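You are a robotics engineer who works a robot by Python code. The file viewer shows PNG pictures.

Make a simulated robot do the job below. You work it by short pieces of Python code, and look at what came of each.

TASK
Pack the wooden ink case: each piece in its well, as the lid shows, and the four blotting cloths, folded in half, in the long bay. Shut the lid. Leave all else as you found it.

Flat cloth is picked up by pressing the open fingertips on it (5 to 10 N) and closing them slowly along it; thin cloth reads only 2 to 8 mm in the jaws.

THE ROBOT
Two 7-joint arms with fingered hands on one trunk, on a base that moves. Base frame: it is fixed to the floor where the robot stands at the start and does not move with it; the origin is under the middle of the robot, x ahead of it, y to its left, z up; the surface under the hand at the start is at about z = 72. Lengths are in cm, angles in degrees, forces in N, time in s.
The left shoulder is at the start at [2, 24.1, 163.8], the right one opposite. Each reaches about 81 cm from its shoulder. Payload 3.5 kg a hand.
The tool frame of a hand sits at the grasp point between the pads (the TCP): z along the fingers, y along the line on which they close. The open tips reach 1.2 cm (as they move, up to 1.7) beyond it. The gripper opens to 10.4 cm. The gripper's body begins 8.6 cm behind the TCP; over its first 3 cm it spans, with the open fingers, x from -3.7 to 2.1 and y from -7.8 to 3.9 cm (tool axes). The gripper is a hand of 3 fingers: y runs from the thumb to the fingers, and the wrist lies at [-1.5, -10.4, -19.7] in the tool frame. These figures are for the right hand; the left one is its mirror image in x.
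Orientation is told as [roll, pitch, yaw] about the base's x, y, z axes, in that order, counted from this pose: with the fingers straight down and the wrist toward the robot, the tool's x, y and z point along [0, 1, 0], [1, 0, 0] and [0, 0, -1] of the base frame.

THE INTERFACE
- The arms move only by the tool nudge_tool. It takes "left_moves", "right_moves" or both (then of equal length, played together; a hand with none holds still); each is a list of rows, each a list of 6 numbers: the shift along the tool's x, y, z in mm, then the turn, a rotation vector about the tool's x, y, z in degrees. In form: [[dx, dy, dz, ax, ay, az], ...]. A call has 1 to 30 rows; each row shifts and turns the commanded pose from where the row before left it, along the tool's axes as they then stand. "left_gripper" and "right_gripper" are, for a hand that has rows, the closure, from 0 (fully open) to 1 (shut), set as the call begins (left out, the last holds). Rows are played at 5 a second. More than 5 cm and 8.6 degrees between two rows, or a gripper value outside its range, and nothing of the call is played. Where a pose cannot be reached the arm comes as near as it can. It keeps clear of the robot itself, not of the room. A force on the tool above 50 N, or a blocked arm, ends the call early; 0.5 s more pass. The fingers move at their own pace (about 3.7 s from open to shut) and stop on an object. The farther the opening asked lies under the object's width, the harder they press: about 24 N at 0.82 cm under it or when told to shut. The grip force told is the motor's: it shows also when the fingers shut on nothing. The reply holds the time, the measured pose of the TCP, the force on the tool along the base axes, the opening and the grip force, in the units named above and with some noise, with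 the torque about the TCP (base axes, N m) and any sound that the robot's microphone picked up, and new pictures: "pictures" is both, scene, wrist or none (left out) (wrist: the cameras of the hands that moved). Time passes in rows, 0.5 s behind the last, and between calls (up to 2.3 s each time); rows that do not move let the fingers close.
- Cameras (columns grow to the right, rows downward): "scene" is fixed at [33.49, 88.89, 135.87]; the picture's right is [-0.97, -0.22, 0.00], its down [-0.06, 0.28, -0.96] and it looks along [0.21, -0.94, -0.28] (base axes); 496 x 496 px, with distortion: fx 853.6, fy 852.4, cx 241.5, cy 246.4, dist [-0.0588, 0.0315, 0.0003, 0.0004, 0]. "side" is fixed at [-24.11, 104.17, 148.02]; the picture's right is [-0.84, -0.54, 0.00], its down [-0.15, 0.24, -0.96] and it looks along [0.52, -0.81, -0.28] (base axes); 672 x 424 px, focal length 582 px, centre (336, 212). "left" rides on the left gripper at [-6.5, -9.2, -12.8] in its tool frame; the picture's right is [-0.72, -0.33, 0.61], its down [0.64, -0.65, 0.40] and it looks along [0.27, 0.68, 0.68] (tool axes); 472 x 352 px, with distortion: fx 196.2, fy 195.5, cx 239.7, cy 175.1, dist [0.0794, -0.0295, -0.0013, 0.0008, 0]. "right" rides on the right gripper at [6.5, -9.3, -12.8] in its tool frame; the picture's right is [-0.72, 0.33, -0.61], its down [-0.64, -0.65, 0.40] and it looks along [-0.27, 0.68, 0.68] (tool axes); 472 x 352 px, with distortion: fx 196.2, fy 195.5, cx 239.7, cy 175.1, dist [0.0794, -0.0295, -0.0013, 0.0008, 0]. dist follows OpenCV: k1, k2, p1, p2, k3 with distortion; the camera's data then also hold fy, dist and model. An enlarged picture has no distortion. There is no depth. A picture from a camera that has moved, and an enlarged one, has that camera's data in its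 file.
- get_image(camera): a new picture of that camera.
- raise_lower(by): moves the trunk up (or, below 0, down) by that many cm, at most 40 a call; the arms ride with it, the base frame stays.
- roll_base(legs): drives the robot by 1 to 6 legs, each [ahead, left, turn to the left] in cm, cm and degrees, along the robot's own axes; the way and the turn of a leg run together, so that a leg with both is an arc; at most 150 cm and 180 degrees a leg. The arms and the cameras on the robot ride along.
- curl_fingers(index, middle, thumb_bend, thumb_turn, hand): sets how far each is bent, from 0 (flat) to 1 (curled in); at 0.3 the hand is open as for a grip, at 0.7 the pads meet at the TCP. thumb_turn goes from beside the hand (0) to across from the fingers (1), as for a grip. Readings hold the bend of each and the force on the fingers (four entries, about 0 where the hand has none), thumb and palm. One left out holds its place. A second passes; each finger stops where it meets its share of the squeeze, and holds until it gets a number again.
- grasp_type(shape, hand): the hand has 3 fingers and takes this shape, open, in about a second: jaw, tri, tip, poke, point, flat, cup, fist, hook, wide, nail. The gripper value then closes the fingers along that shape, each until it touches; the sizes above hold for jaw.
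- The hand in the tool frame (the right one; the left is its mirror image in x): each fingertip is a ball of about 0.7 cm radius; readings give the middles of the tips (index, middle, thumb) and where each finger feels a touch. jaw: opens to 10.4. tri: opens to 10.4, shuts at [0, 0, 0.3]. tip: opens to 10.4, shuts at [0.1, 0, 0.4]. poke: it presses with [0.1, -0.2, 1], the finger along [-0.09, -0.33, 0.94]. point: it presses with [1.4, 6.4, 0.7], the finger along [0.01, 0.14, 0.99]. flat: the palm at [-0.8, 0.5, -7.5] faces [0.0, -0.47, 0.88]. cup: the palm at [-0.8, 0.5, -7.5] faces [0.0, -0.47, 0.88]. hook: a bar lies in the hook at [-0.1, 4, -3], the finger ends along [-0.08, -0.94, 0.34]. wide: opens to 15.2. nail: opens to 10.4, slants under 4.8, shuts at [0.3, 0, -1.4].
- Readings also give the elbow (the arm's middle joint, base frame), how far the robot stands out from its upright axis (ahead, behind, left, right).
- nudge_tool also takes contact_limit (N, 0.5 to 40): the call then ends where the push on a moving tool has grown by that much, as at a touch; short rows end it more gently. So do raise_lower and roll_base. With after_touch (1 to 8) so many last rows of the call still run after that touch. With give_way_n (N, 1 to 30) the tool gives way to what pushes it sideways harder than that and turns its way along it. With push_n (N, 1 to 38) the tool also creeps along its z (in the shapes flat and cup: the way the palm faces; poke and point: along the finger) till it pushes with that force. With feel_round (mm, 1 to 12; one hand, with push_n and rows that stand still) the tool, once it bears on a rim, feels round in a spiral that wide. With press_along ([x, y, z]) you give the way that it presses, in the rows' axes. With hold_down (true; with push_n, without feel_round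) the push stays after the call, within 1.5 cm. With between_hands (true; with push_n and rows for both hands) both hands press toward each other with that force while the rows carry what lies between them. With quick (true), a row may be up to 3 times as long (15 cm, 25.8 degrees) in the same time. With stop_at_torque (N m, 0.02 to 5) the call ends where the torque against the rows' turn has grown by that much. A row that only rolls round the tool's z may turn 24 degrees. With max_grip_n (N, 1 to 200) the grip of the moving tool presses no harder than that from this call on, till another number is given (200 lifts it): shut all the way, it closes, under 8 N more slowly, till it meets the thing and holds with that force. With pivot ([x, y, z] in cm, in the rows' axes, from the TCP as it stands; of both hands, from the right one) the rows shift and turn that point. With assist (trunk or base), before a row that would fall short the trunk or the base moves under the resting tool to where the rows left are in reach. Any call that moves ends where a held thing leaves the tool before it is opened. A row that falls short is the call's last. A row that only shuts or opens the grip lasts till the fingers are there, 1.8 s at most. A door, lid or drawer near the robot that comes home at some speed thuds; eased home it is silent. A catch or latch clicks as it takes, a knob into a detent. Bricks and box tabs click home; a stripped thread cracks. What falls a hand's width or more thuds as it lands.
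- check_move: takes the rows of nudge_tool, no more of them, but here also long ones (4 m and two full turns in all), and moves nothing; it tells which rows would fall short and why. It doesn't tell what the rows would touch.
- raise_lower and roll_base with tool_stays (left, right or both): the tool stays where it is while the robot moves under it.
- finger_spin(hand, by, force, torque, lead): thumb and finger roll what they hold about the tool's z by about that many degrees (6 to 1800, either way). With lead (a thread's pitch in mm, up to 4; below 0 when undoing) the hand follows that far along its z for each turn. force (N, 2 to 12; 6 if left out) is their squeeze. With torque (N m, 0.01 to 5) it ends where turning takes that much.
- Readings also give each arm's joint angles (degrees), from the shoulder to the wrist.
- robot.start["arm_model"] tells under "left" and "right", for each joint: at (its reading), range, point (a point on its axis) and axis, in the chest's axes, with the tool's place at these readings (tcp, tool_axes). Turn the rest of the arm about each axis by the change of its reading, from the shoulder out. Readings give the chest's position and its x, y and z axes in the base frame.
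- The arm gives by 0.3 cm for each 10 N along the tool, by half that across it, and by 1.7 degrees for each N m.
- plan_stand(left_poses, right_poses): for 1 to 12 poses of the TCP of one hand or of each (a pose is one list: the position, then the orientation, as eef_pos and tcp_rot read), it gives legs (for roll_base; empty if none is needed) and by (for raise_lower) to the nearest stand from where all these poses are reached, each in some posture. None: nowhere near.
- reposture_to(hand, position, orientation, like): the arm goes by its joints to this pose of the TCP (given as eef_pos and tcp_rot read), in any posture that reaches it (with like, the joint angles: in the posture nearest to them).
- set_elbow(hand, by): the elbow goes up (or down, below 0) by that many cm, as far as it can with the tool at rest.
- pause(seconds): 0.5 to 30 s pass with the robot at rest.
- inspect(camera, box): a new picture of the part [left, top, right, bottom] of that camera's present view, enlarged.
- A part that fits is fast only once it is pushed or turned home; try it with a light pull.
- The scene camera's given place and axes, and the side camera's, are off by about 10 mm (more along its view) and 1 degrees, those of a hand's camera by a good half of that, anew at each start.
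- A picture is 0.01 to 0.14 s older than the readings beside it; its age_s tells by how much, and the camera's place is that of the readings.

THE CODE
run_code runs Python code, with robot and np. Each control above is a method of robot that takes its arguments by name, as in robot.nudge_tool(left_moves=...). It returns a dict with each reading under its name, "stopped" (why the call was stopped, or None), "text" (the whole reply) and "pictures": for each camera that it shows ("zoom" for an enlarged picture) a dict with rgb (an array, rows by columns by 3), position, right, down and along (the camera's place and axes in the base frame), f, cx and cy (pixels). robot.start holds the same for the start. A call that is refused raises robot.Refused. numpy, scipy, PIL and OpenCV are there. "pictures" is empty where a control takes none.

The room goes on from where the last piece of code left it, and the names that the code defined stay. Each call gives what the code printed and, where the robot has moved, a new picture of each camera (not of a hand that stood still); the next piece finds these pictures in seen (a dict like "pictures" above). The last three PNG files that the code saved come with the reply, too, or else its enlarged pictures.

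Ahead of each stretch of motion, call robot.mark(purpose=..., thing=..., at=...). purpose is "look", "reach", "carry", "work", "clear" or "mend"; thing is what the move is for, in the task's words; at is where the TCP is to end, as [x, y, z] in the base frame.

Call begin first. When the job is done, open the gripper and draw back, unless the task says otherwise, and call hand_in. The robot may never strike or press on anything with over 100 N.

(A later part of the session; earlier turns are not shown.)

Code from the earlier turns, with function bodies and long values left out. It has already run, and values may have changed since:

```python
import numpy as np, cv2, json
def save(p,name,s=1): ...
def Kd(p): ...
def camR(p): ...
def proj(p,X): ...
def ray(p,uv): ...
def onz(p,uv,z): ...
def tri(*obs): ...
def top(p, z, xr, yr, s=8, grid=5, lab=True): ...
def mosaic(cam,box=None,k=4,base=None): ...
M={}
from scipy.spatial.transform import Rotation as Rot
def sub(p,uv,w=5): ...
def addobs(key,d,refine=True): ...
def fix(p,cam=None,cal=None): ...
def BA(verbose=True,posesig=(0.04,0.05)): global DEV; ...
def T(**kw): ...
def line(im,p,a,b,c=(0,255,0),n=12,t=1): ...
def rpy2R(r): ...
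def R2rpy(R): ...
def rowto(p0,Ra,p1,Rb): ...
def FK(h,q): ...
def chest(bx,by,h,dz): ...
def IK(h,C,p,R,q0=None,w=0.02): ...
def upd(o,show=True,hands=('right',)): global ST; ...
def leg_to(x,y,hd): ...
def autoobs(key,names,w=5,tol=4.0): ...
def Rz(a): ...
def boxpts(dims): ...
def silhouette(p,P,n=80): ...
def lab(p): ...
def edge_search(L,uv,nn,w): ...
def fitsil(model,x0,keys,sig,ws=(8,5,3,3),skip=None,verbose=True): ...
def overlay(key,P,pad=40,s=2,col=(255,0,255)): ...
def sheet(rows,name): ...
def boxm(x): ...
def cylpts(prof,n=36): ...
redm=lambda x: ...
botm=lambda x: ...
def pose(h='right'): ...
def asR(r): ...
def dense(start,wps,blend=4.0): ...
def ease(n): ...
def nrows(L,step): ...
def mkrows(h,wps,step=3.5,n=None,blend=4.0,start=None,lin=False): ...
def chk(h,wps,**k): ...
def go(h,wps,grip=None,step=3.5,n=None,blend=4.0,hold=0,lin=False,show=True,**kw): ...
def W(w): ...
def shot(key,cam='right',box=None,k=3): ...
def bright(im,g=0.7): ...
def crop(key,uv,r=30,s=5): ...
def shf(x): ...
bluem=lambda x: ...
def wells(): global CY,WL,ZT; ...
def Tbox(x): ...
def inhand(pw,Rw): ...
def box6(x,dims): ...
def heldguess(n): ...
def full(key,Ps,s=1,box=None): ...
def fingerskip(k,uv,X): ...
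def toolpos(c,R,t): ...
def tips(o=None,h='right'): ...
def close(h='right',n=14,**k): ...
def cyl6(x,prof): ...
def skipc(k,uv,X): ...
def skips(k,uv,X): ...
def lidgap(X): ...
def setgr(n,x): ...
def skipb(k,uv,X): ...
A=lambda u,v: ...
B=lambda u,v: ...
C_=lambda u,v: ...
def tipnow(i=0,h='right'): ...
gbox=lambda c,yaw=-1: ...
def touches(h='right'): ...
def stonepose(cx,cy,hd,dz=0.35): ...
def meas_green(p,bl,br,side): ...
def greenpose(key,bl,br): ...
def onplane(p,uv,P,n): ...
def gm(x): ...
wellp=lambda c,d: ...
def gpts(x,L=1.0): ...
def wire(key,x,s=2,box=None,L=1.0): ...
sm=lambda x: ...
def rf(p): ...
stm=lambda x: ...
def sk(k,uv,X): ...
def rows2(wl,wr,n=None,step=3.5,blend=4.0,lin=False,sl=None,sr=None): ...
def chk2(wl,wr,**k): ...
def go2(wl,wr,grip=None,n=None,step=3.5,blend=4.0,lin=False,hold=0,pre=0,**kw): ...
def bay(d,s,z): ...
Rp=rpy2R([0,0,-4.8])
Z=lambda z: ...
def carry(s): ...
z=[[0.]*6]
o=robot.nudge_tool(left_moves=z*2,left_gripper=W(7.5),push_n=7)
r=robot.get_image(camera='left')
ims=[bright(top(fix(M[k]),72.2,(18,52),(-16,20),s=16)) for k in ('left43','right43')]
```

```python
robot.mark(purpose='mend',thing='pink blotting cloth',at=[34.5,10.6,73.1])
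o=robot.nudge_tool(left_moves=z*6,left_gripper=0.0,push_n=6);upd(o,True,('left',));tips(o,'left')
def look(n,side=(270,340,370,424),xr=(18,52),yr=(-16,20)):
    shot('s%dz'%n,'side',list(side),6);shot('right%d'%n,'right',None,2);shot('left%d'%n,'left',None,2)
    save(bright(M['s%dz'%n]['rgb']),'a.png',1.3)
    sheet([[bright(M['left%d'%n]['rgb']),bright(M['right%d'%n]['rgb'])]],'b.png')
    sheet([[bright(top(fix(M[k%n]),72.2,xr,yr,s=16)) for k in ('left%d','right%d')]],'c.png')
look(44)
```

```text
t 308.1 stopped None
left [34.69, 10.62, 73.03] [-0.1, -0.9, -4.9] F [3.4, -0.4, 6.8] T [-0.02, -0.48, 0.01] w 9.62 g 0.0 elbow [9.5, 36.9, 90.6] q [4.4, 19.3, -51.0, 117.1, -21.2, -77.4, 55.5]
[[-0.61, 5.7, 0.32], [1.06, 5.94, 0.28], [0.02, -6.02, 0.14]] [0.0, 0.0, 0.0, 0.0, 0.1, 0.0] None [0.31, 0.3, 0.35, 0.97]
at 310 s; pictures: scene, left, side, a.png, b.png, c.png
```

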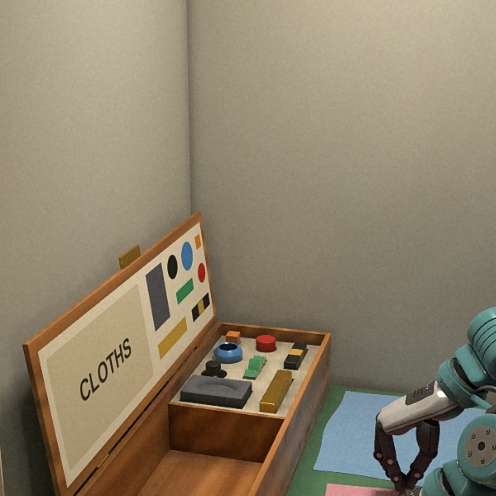

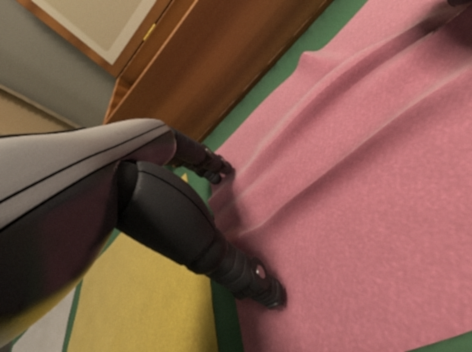

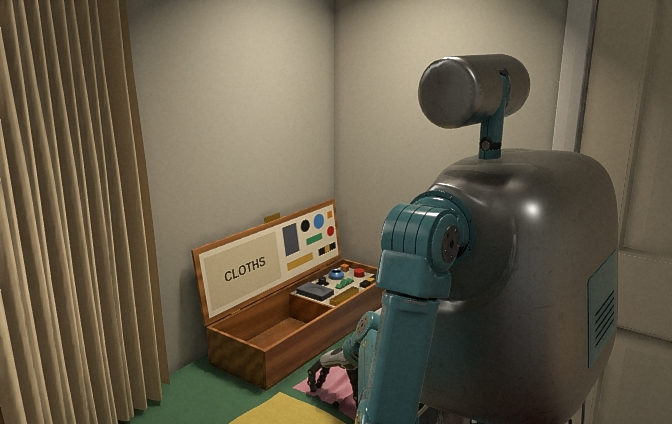

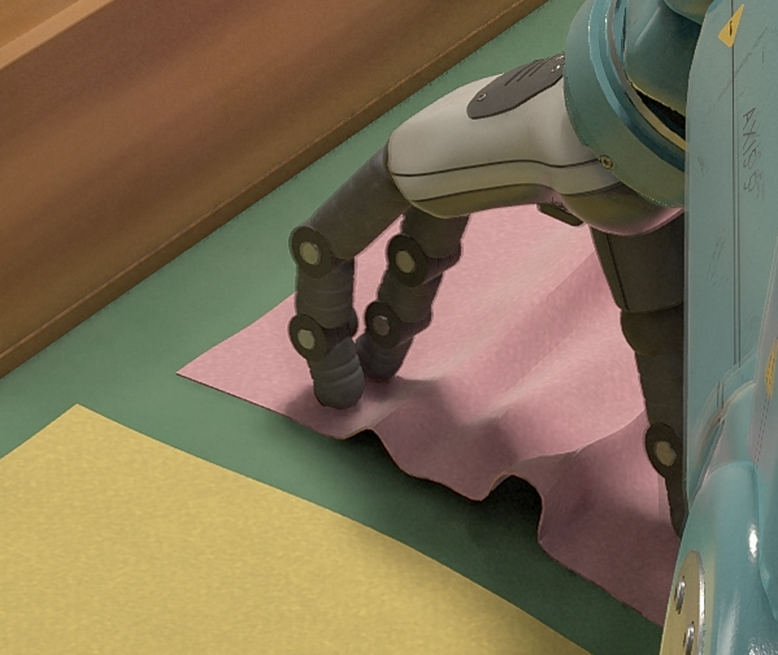

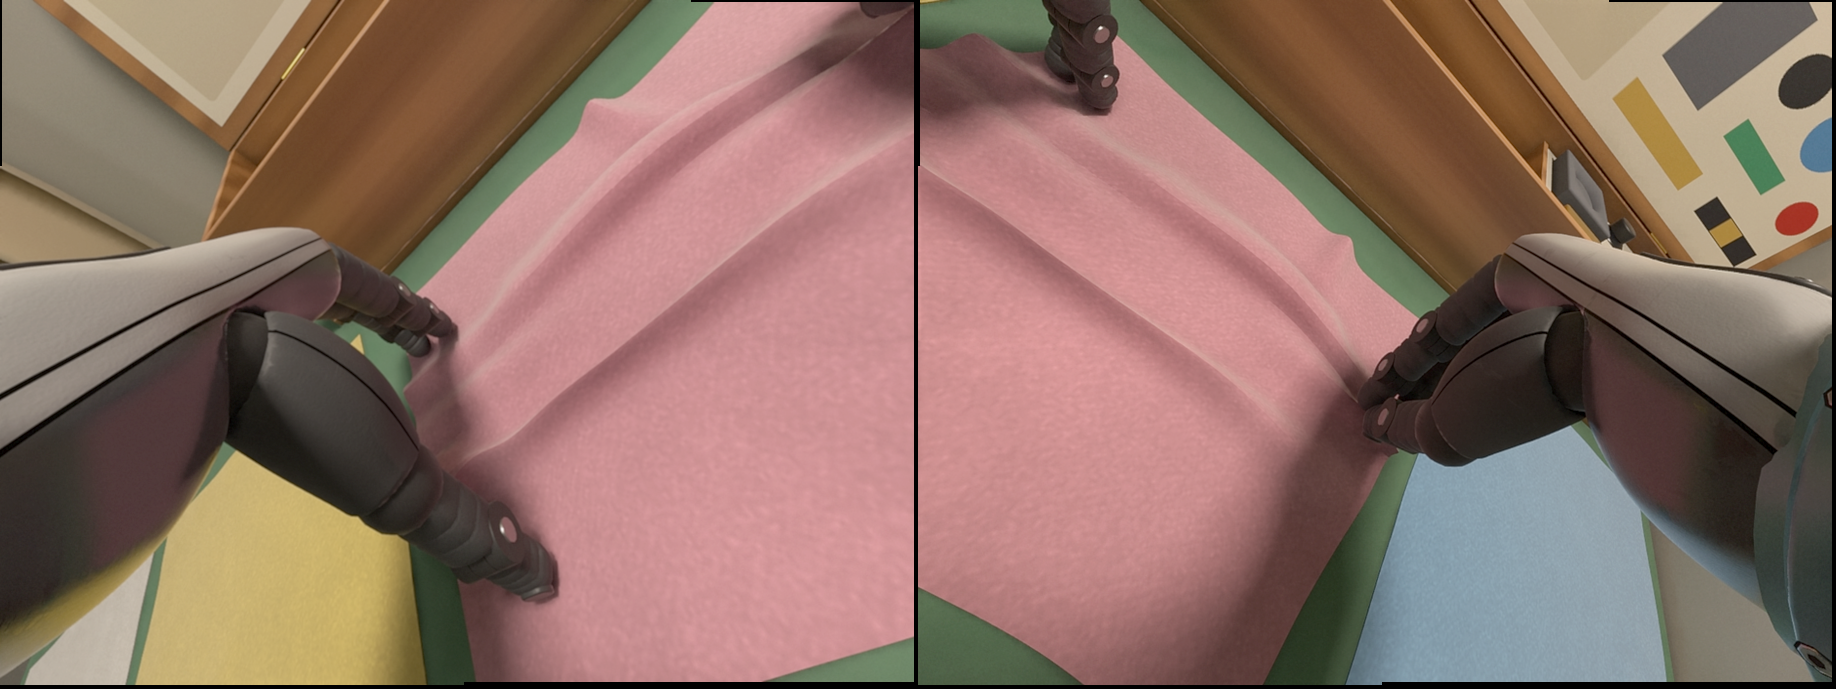

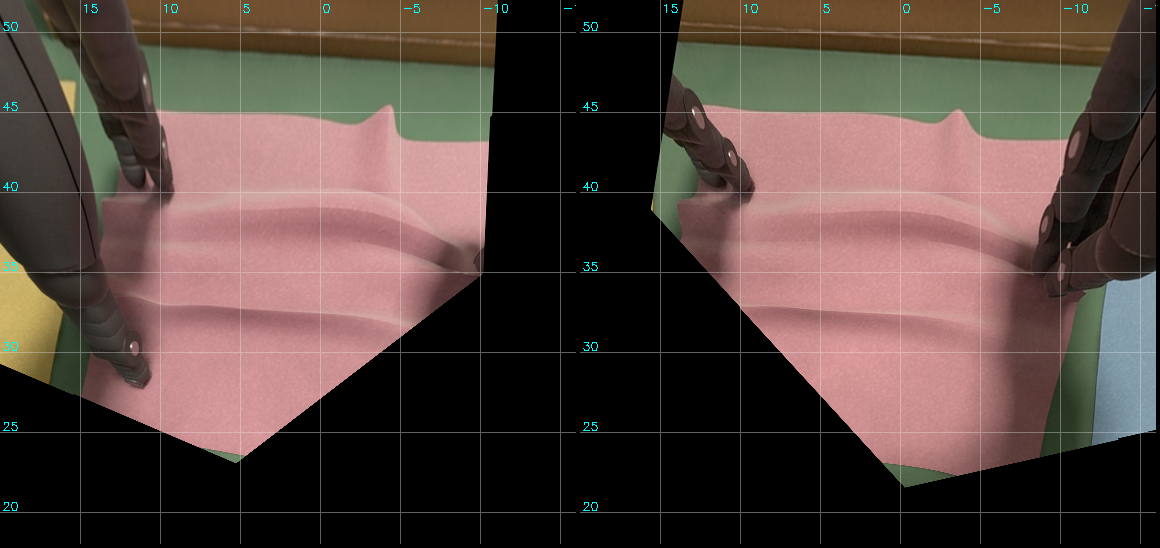

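```python
robot.mark(purpose='mend',thing='pink blotting cloth',at=[36.8,-8.7,74.0])
R8=rpy2R([0,8,-4.9]);ft=[0,5.9,1.05]
pl,Rl=pose('left');cl=pl+Rl@np.array(ft);print(cl)
cr=np.array([39.3,-8.9,72.55])
pr,Rr=pose('right')
wl=[(toolpos(cl+[0,0,0.1],R8,ft),R8)];wr=[(pr+[0,0,0.6],Rr),(toolpos(cr+[0,0,1.2],R8,ft),R8),(toolpos(cr,R8,ft),R8)]
a,b=rows2(wl,wr,n=17,blend=0.5)
o=robot.nudge_tool(left_moves=a,right_moves=b,right_gripper=0.0);upd(o,True,('left','right'))
o=robot.nudge_tool(left_moves=z*3,right_moves=z*3,push_n=4);upd(o,True,('left','right'))
pl,Rl=pose('left');pr,Rr=pose('right')
d=Rz(-5)[:,0]
o=go2([(pl+3.7*d,Rl)],[(pr+3.5*d,Rr)],n=8,push_n=4)
look(45)
```

```text
[40.58 10.11 72.07]
t 313.6 stopped None
left [34.84, 10.6, 74.02] [0.1, 7.6, -4.9] F [2.3, -0.4, 6.0] T [-0.03, -0.52, -0.02] w 9.79 g 0.0 elbow [11.7, 35.5, 90.4] q [8.5, 16.8, -47.6, 117.3, -10.4, -86.4, 49.6]
right [33.65, -8.4, 74.45] [-0.2, 7.9, -4.7] F [-0.4, 0.1, -0.2] T [-0.04, -0.1, -0.01] w 9.83 g 0.0 elbow [2.6, -23.7, 90.0] q [0.0, 12.5, -33.9, 120.4, -11.0, -83.5, 35.5]
t 314.5 stopped None
left [34.76, 10.58, 74.01] [0.1, 8.1, -4.9] F [1.9, -0.5, 3.3] T [0.06, -0.34, 0.01] w 9.72 g 0.0 elbow [11.7, 35.4, 90.4] q [8.6, 16.6, -47.5, 117.2, -10.1, -86.7, 49.4]
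right [33.59, -8.41, 74.01] [-0.1, 7.7, -4.8] F [-0.5, 0.1, 2.3] T [-0.1, -0.22, -0.02] w 9.83 g 0.2 elbow [2.4, -23.7, 90.0] q [-0.4, 12.6, -34.0, 119.7, -11.3, -82.3, 35.8]
t 317.1 stopped None
left [38.27, 10.32, 74.0] [0.1, 8.3, -4.9] F [-2.5, -0.3, 3.4] T [0.03, -0.28, 0.05] w 9.83 g 0.0 elbow [14.1, 34.3, 90.5] q [13.3, 14.7, -45.0, 111.7, -6.4, -85.6, 47.0]
right [36.91, -8.68, 73.96] [-0.1, 7.6, -4.8] F [-3.7, 0.1, 4.3] T [-0.06, -0.37, -0.02] w 10.3 g 0.0 elbow [5.2, -23.1, 89.9] q [4.8, 10.9, -32.3, 114.4, -8.6, -81.9, 34.1]
at 317 s; pictures: scene, right, left, side, a.png, b.png, c.png
```

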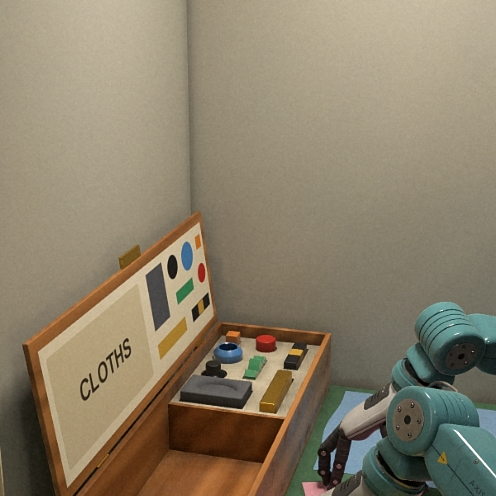

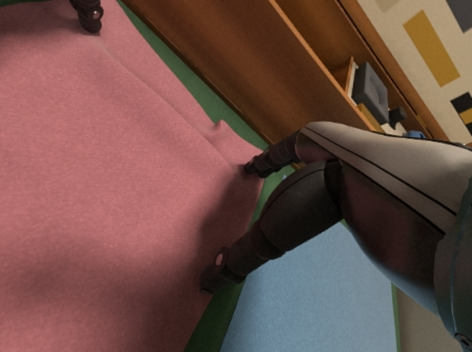

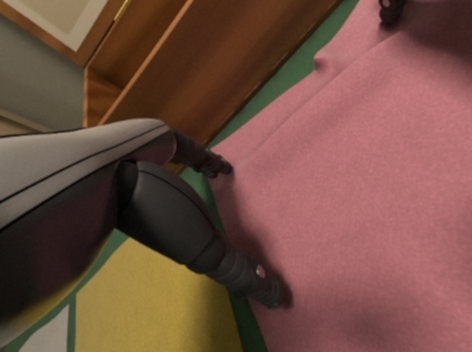

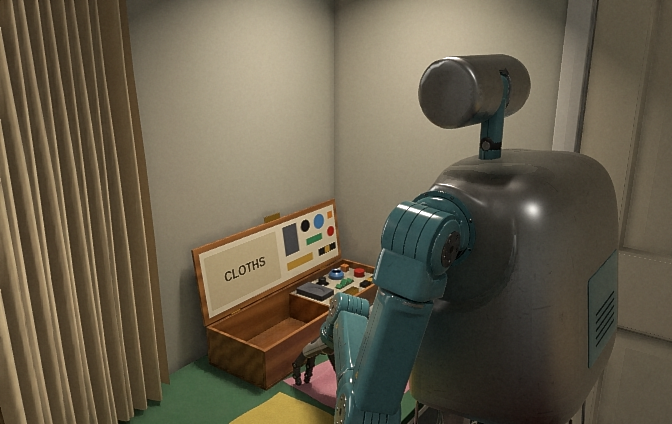

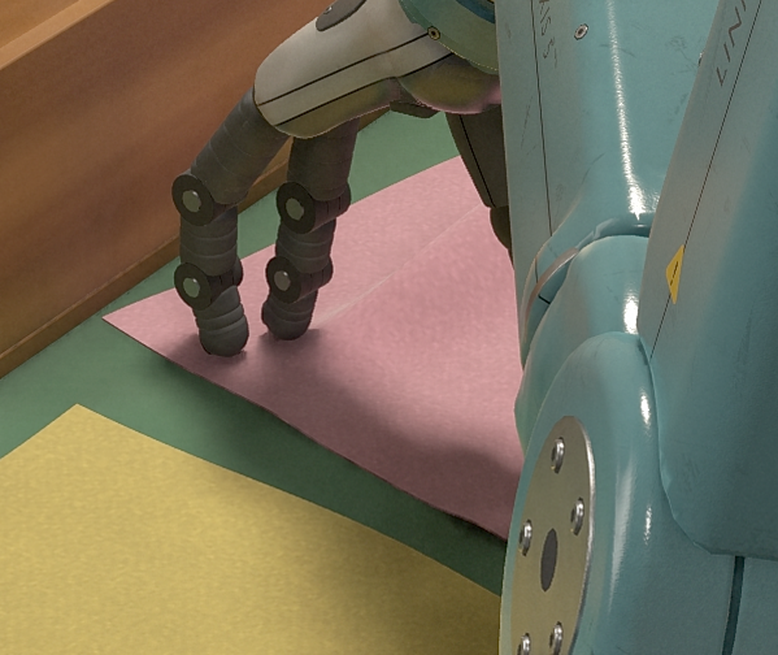

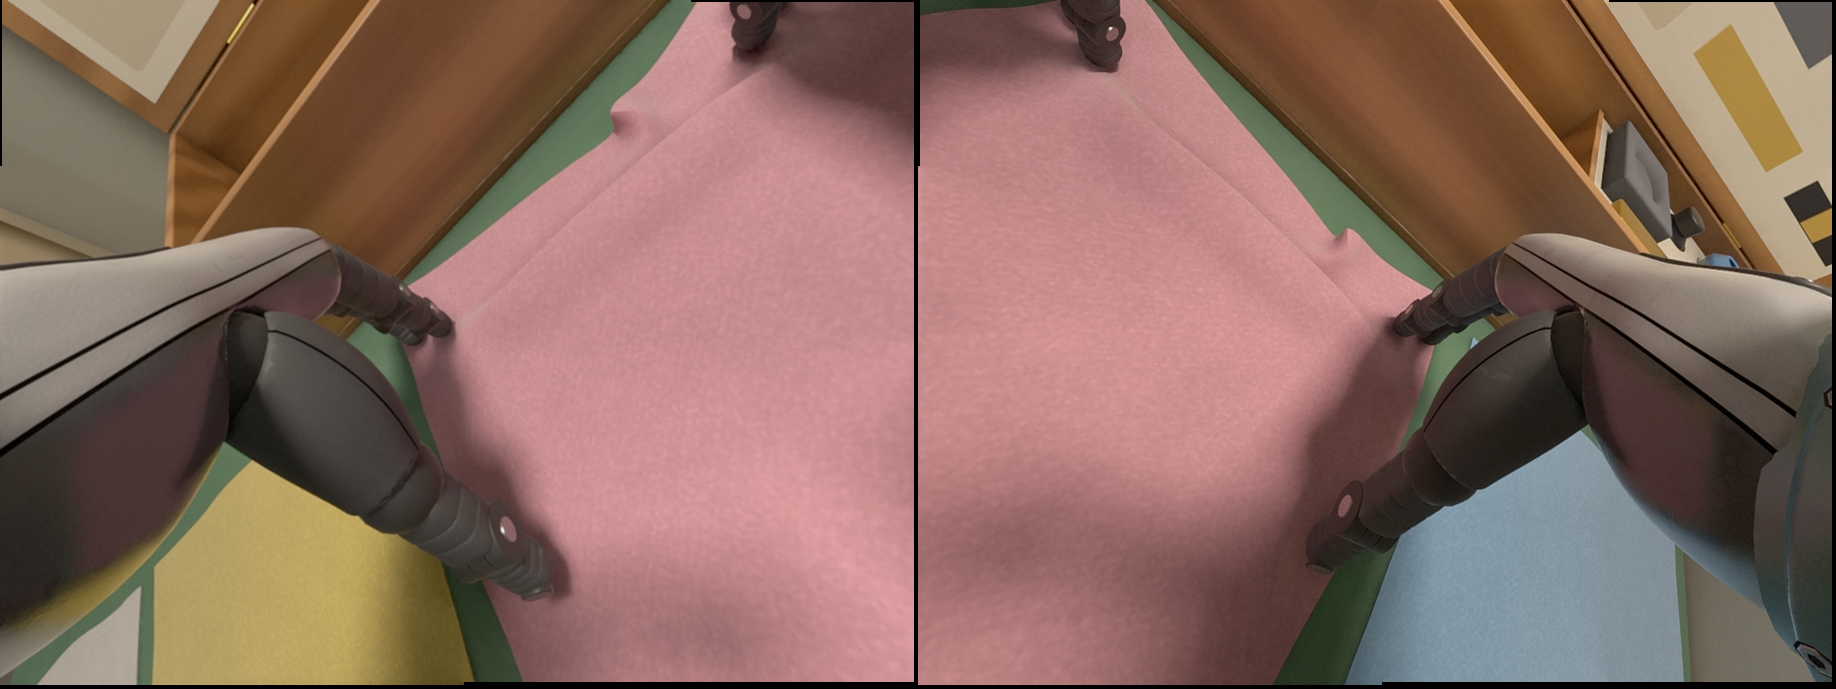

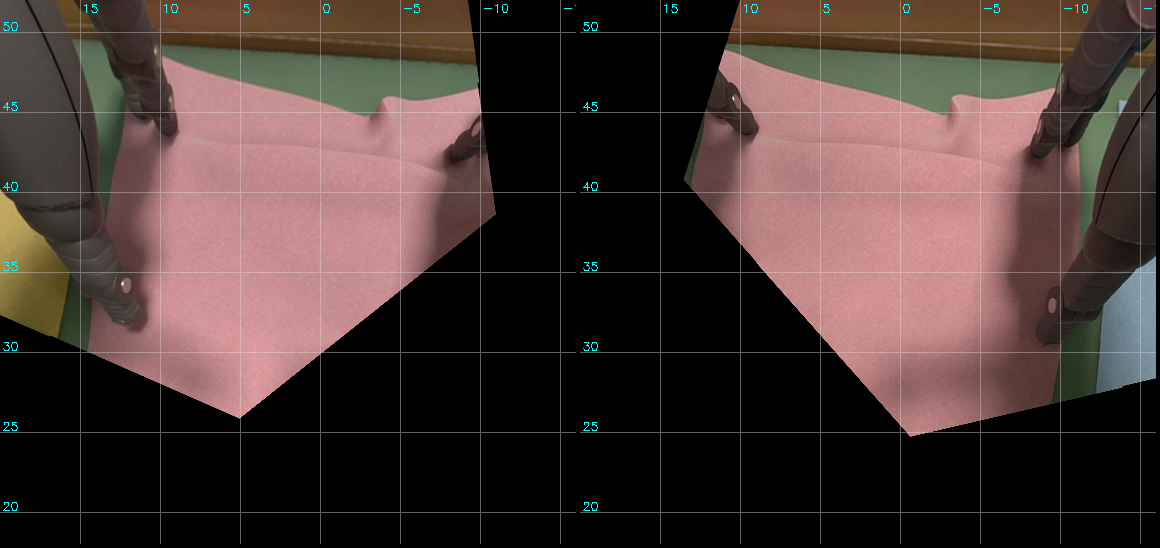

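```python
robot.mark(purpose='reach',thing='pink blotting cloth',at=[33.4,-7.8,73.2])
pl,Rl=pose('left');pr,Rr=pose('right')
RpL=rpy2R([0,-1.0,-7.5]);RpR=rpy2R([0,-1.0,-6.5])
PL=np.array([35.8,10.75,0]);PR=np.array([33.4,-7.85,0])
wl=[(pl+Z(1.2),Rl),(PL+Z(74.9),RpL),(PL+Z(73.9),RpL)];wr=[(pr+Z(1.2),Rr),(PR+Z(74.9),RpR),(PR+Z(73.9),RpR)]
t=chk2(wl,wr,n=8,blend=0.8)
if 'every row' in t:
    o=go2(wl,wr,grip=W(7.5),n=8,blend=0.8);tips(o,'left');tips(o,'right')
    look(46)
```

```text
8 every row is in reach
left fingertips at the last pose, as now bent (base frame): [[41.4, 9.4, 73.5], [42.6, 11.0, 73.6], [29.9, 11.5, 73.6]]
right fingertips at the last pose, as now bent (base frame): [[39.1, -7.9, 73.4], [39.8, -9.7, 73.5], [27.7, -7.2, 73.5]]
t 319.2 stopped None
left [35.85, 10.73, 73.78] [0.0, -0.3, -7.1] F [-0.6, -0.2, 0.6] T [0.03, -0.04, 0.06] w 7.68 g 0.0 elbow [10.4, 36.9, 90.7] q [6.0, 19.4, -49.2, 117.5, -17.2, -77.6, 51.4]
right [33.54, -7.92, 73.73] [0.1, -0.7, -6.4] F [0.0, -0.1, 0.0] T [0.01, 0.01, 0.01] w 7.41 g 0.0 elbow [0.1, -24.4, 90.5] q [-4.5, 14.7, -37.8, 120.2, -21.4, -73.6, 43.5]
[[-0.57, 4.37, 0.47], [1.09, 4.41, 0.34], [-0.09, -4.62, 0.38]] [0.0, 0.0, 0.0, 0.1, 0.0, 0.0] None [0.41, 0.41, 0.4, 0.99]
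[[0.62, 4.38, 0.44], [-1.07, 4.49, 0.35], [0.02, -4.45, 0.37]] [0.1, 0.0, 0.0, 0.0, 0.0, 0.1] None [0.41, 0.41, 0.42, 0.99]
at 319 s; pictures: scene, right, left, side, a.png, b.png, c.png
```

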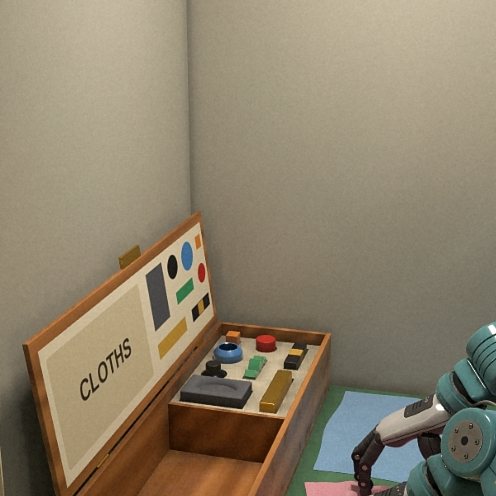

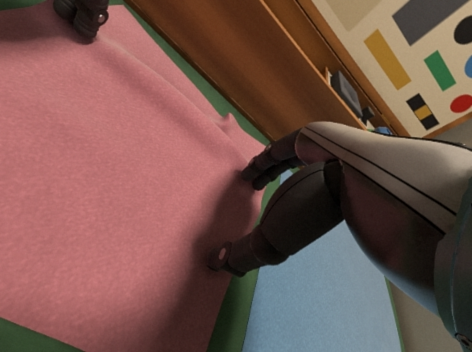

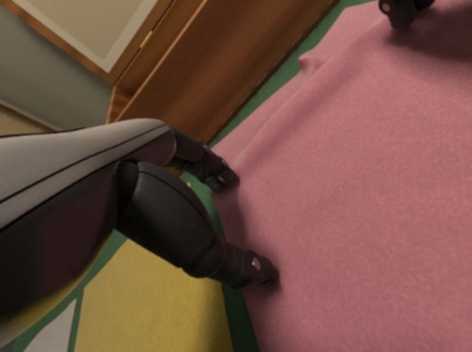

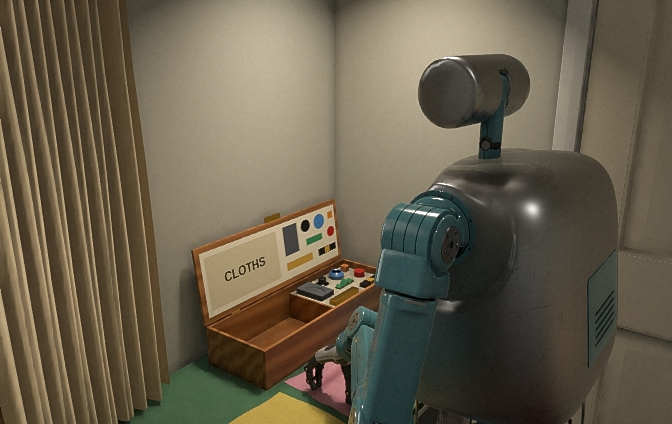

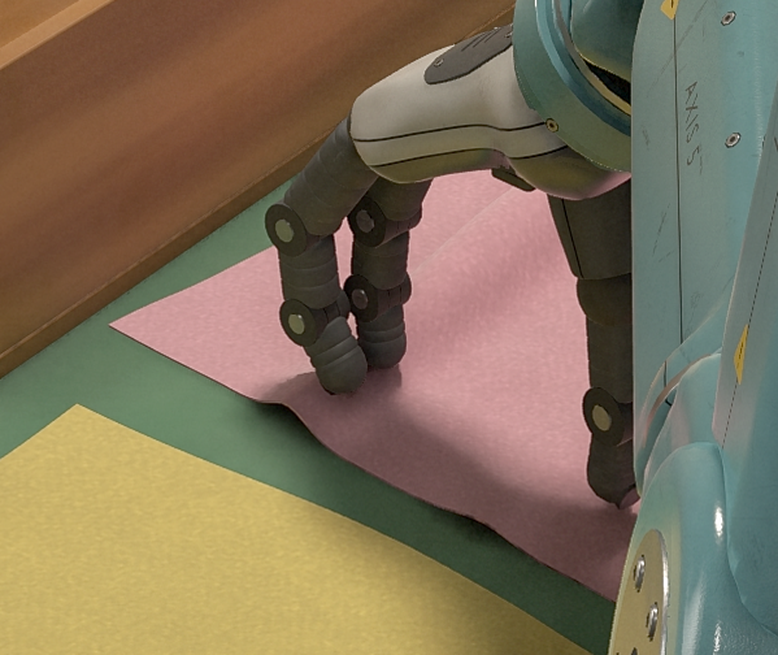

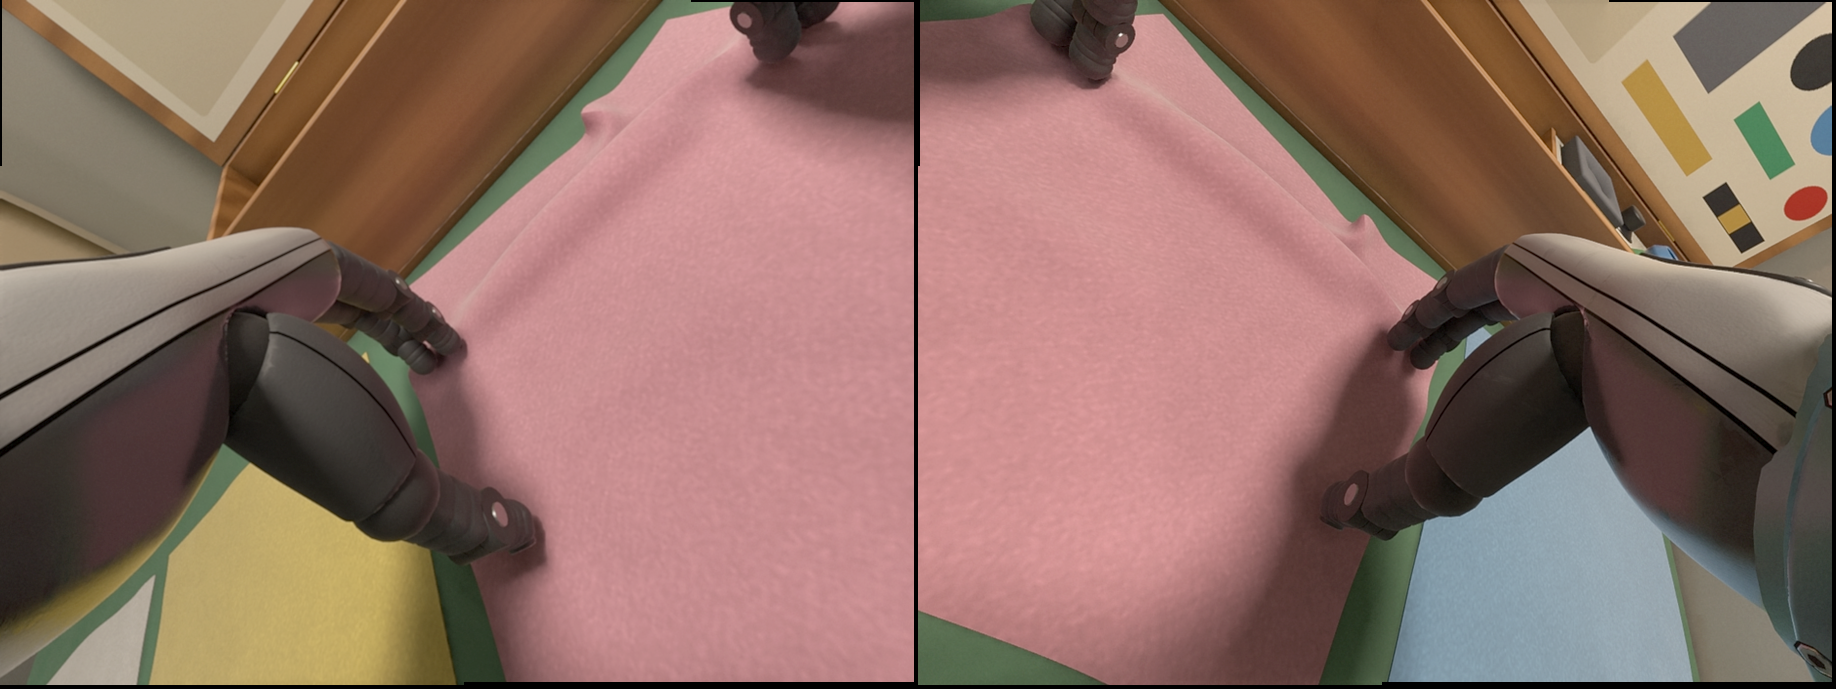

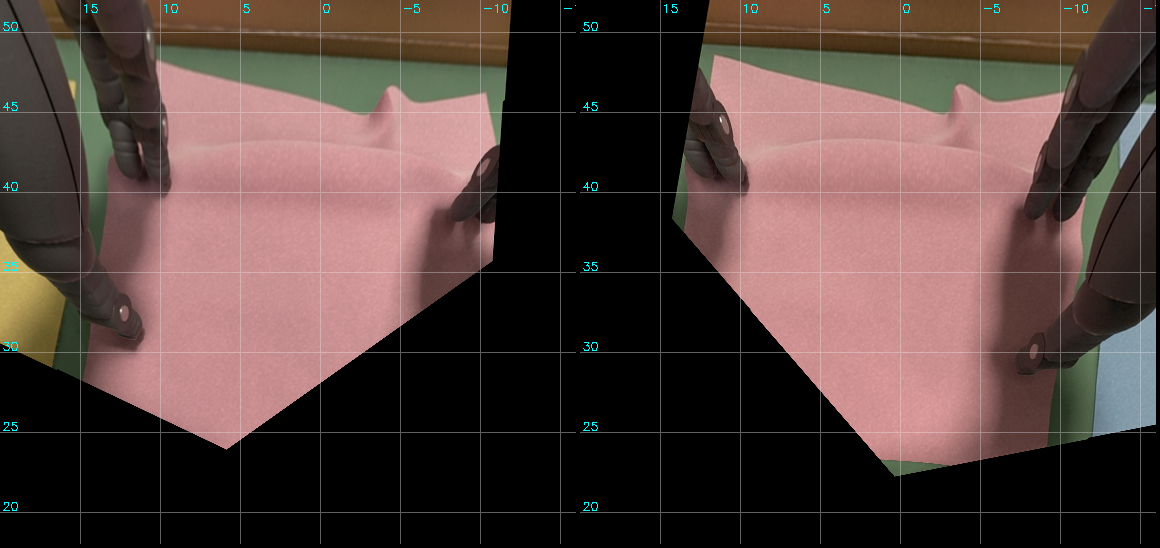

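```python
robot.mark(purpose='work',thing='pink blotting cloth',at=[34.0,-7.9,73.2])
a=[[0,3.0,3.5,-0.7,0,0]]+z*3;b=[[0,4.5,3.0,-0.3,0,0]]+z*3
print(R2rpy(pose('left')[1]@Rot.from_rotvec(np.radians([-0.7,0,0])).as_matrix()))
sg=1 if R2rpy(pose('left')[1]@Rot.from_rotvec(np.radians([1,0,0])).as_matrix())[1]<R2rpy(pose('left')[1])[1] else -1
a[0][3]=0.7*sg;b[0][3]=0.3*sg
o=robot.nudge_tool(left_moves=a,right_moves=b,push_n=6);upd(o,True,('left','right'));tips(o,'left');tips(o,'right')
if min(o['left_ft_force'][2],o['right_ft_force'][2])>3.5:
    o=robot.nudge_tool(left_moves=z*6,right_moves=z*6,left_gripper=1.0,right_gripper=1.0,push_n=6,max_grip_n=10);upd(o,True,('left','right'));tips(o,'left');tips(o,'right')
look(47)
```

```text
[-0.  -1.  -7.1]
t 320.3 stopped None
left [36.2, 10.65, 73.19] [-0.3, -0.9, -7.2] F [-0.6, -0.8, 6.1] T [0.1, 0.22, 0.04] w 7.58 g 0.0 elbow [10.4, 36.9, 90.7] q [6.0, 19.3, -49.1, 115.9, -17.7, -75.4, 52.0]
right [34.02, -7.91, 73.16] [0.1, -0.7, -6.5] F [-0.9, -0.6, 7.1] T [-0.01, 0.13, 0.0] w 7.34 g 0.1 elbow [0.5, -24.3, 90.41] q [-3.8, 14.3, -37.6, 118.4, -21.0, -72.5, 43.6]
[[-0.57, 4.37, 0.47], [1.09, 4.41, 0.34], [0.06, -4.67, 0.33]] [0.0, 0.0, 0.1, 0.0, 0.0, 0.0] None [0.41, 0.41, 0.41, 0.99]
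[[0.62, 4.38, 0.44], [-1.03, 4.34, 0.42], [0.04, -4.58, 0.29]] [0.1, 0.0, 0.0, 0.1, 0.0, 0.0] None [0.41, 0.42, 0.42, 0.99]
t 324.9 stopped None
left [36.28, 10.58, 73.2] [-0.3, -1.5, -7.2] F [1.3, -1.2, 7.2] T [0.04, -0.04, -0.01] w 1.12 g 9.8 elbow [10.3, 36.9, 90.7] q [5.8, 19.3, -49.2, 115.8, -18.3, -74.9, 52.2]
right [34.06, -7.85, 73.14] [0.2, -0.9, -6.4] F [0.7, 1.2, 8.7] T [-0.03, 0.06, -0.03] w 0.78 g 10.3 elbow [0.4, -24.3, 90.4] q [-3.9, 14.3, -37.6, 118.3, -21.2, -72.1, 43.7]
[[-0.43, -0.64, 0.11], [1.1, 0.9, 0.33], [0.06, -2.2, 0.21]] [0.0, 0.1, 0.0, 0.1, 0.0, 0.0] None [0.73, 0.7, 0.58, 1.0]
[[0.52, 0.32, 0.27], [-1.08, 0.23, 0.2], [-0.01, -1.41, 0.18]] [0.0, 0.0, 0.0, 0.1, 0.0, 0.0] None [0.71, 0.71, 0.62, 1.0]
at 326 s; pictures: scene, right, left, side, a.png, b.png, c.png
```

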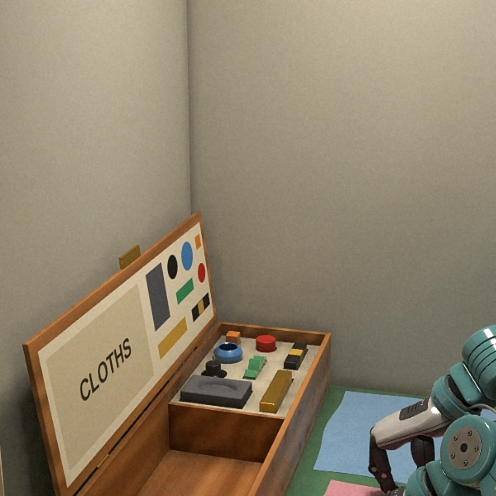

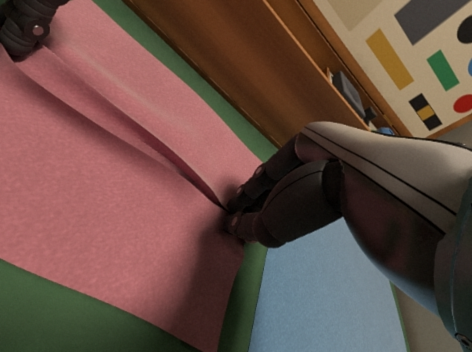

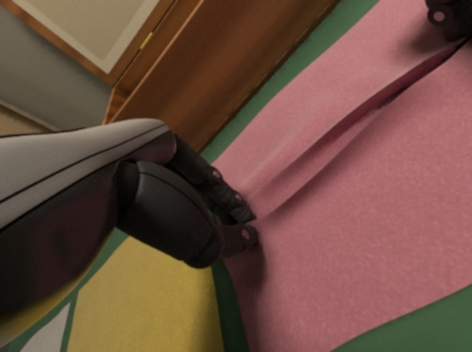

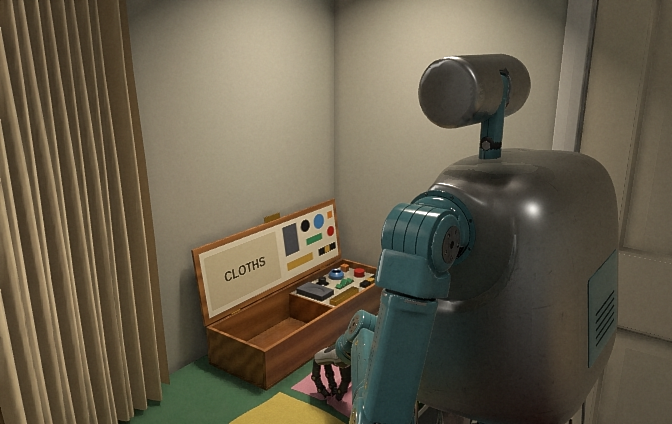

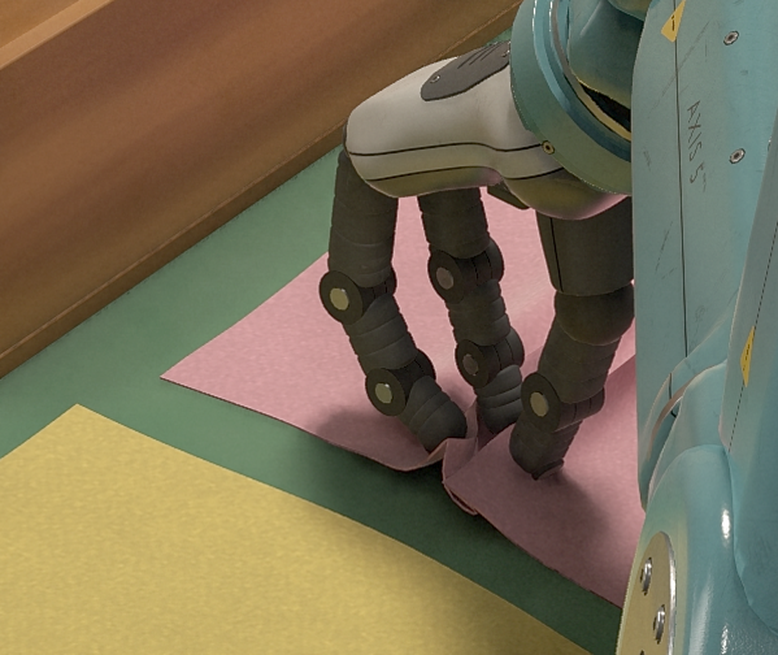

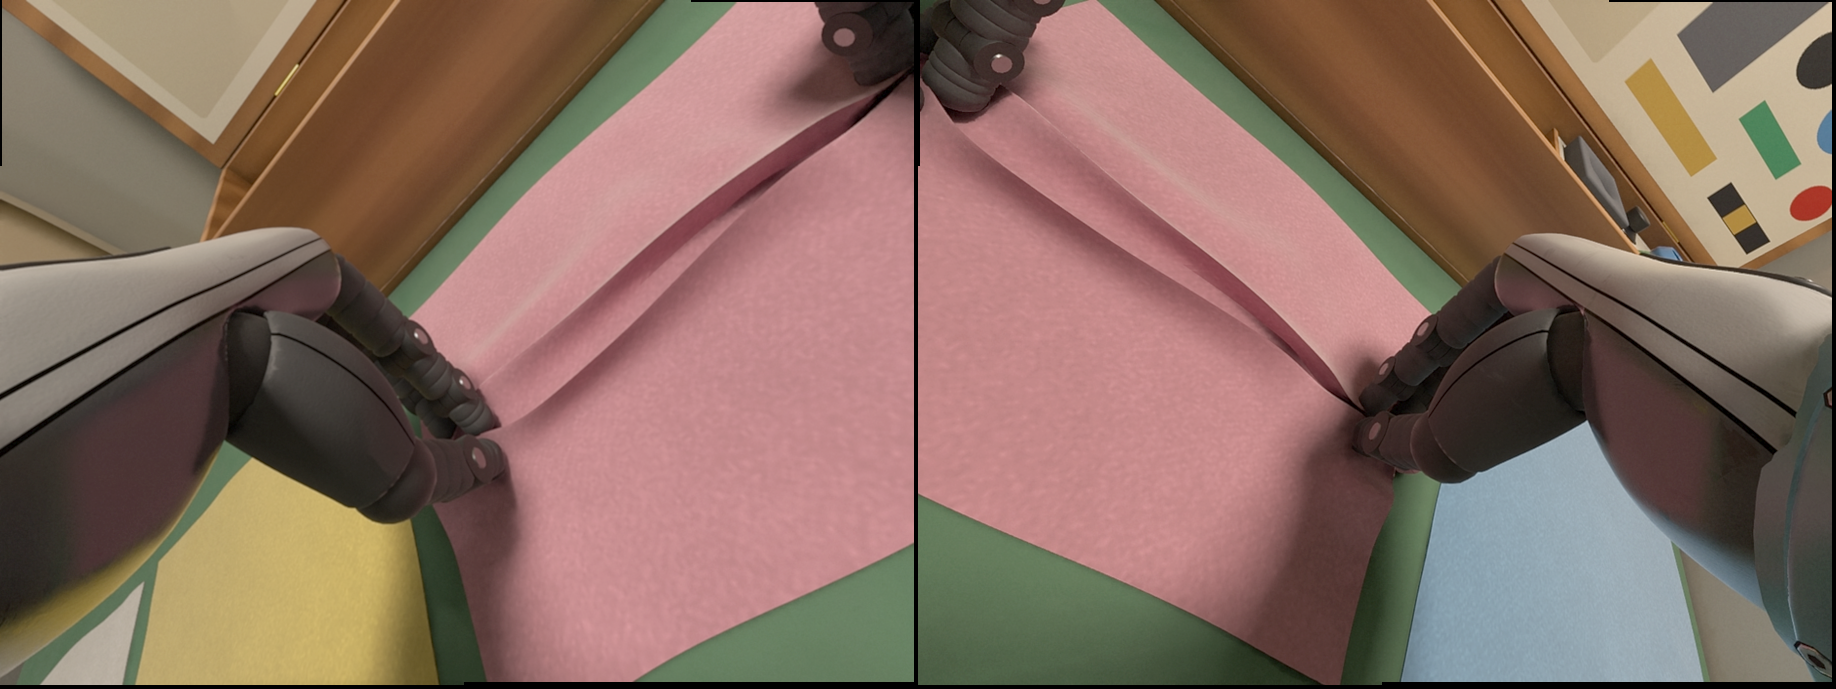

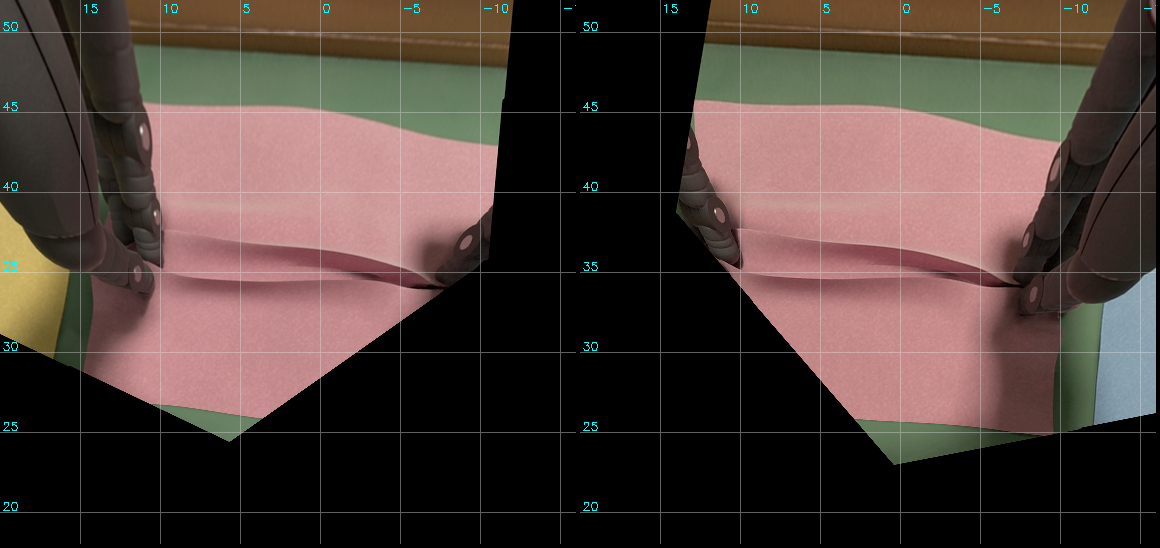

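```python
robot.mark(purpose='carry',thing='pink blotting cloth',at=[34.1,-7.9,77.2])
pl,Rl=pose('left');pr,Rr=pose('right')
o=go2([(pl+Z(4.2),Rl)],[(pr+Z(4.2),Rr)],n=7);tips(o,'left');tips(o,'right')
look(48,side=(265,325,375,424))
```

```text
t 327.4 stopped None
left [36.15, 10.72, 77.11] [-0.2, -1.2, -7.1] F [-0.4, 0.0, -0.6] T [-0.06, -0.07, 0.01] w 0.61 g 10.2 elbow [10.8, 36.6, 90.7] q [6.7, 18.9, -48.1, 123.2, -16.6, -82.7, 48.6]
right [33.95, -7.9, 76.99] [0.2, -1.0, -6.5] F [-0.2, 0.6, -0.5] T [-0.09, -0.06, -0.04] w 0.0 g 9.6 elbow [0.7, -23.9, 90.3] q [-3.4, 13.6, -37.2, 125.6, -20.5, -79.5, 40.3]
[[-0.51, -0.52, 0.11], [1.05, 0.15, 0.34], [0.0, -1.94, 0.25]] [0.0, 0.0, 0.0, 0.0, 0.0, 0.1] None [0.73, 0.72, 0.59, 1.0]
[[0.69, 0.02, 0.32], [-1.07, -0.19, 0.27], [0.09, -1.2, 0.34]] [0.0, 0.0, 0.0, 0.1, 0.0, 0.1] None [0.71, 0.72, 0.66, 1.0]
at 327 s; pictures: scene, right, left, side, a.png, b.png, c.png
```

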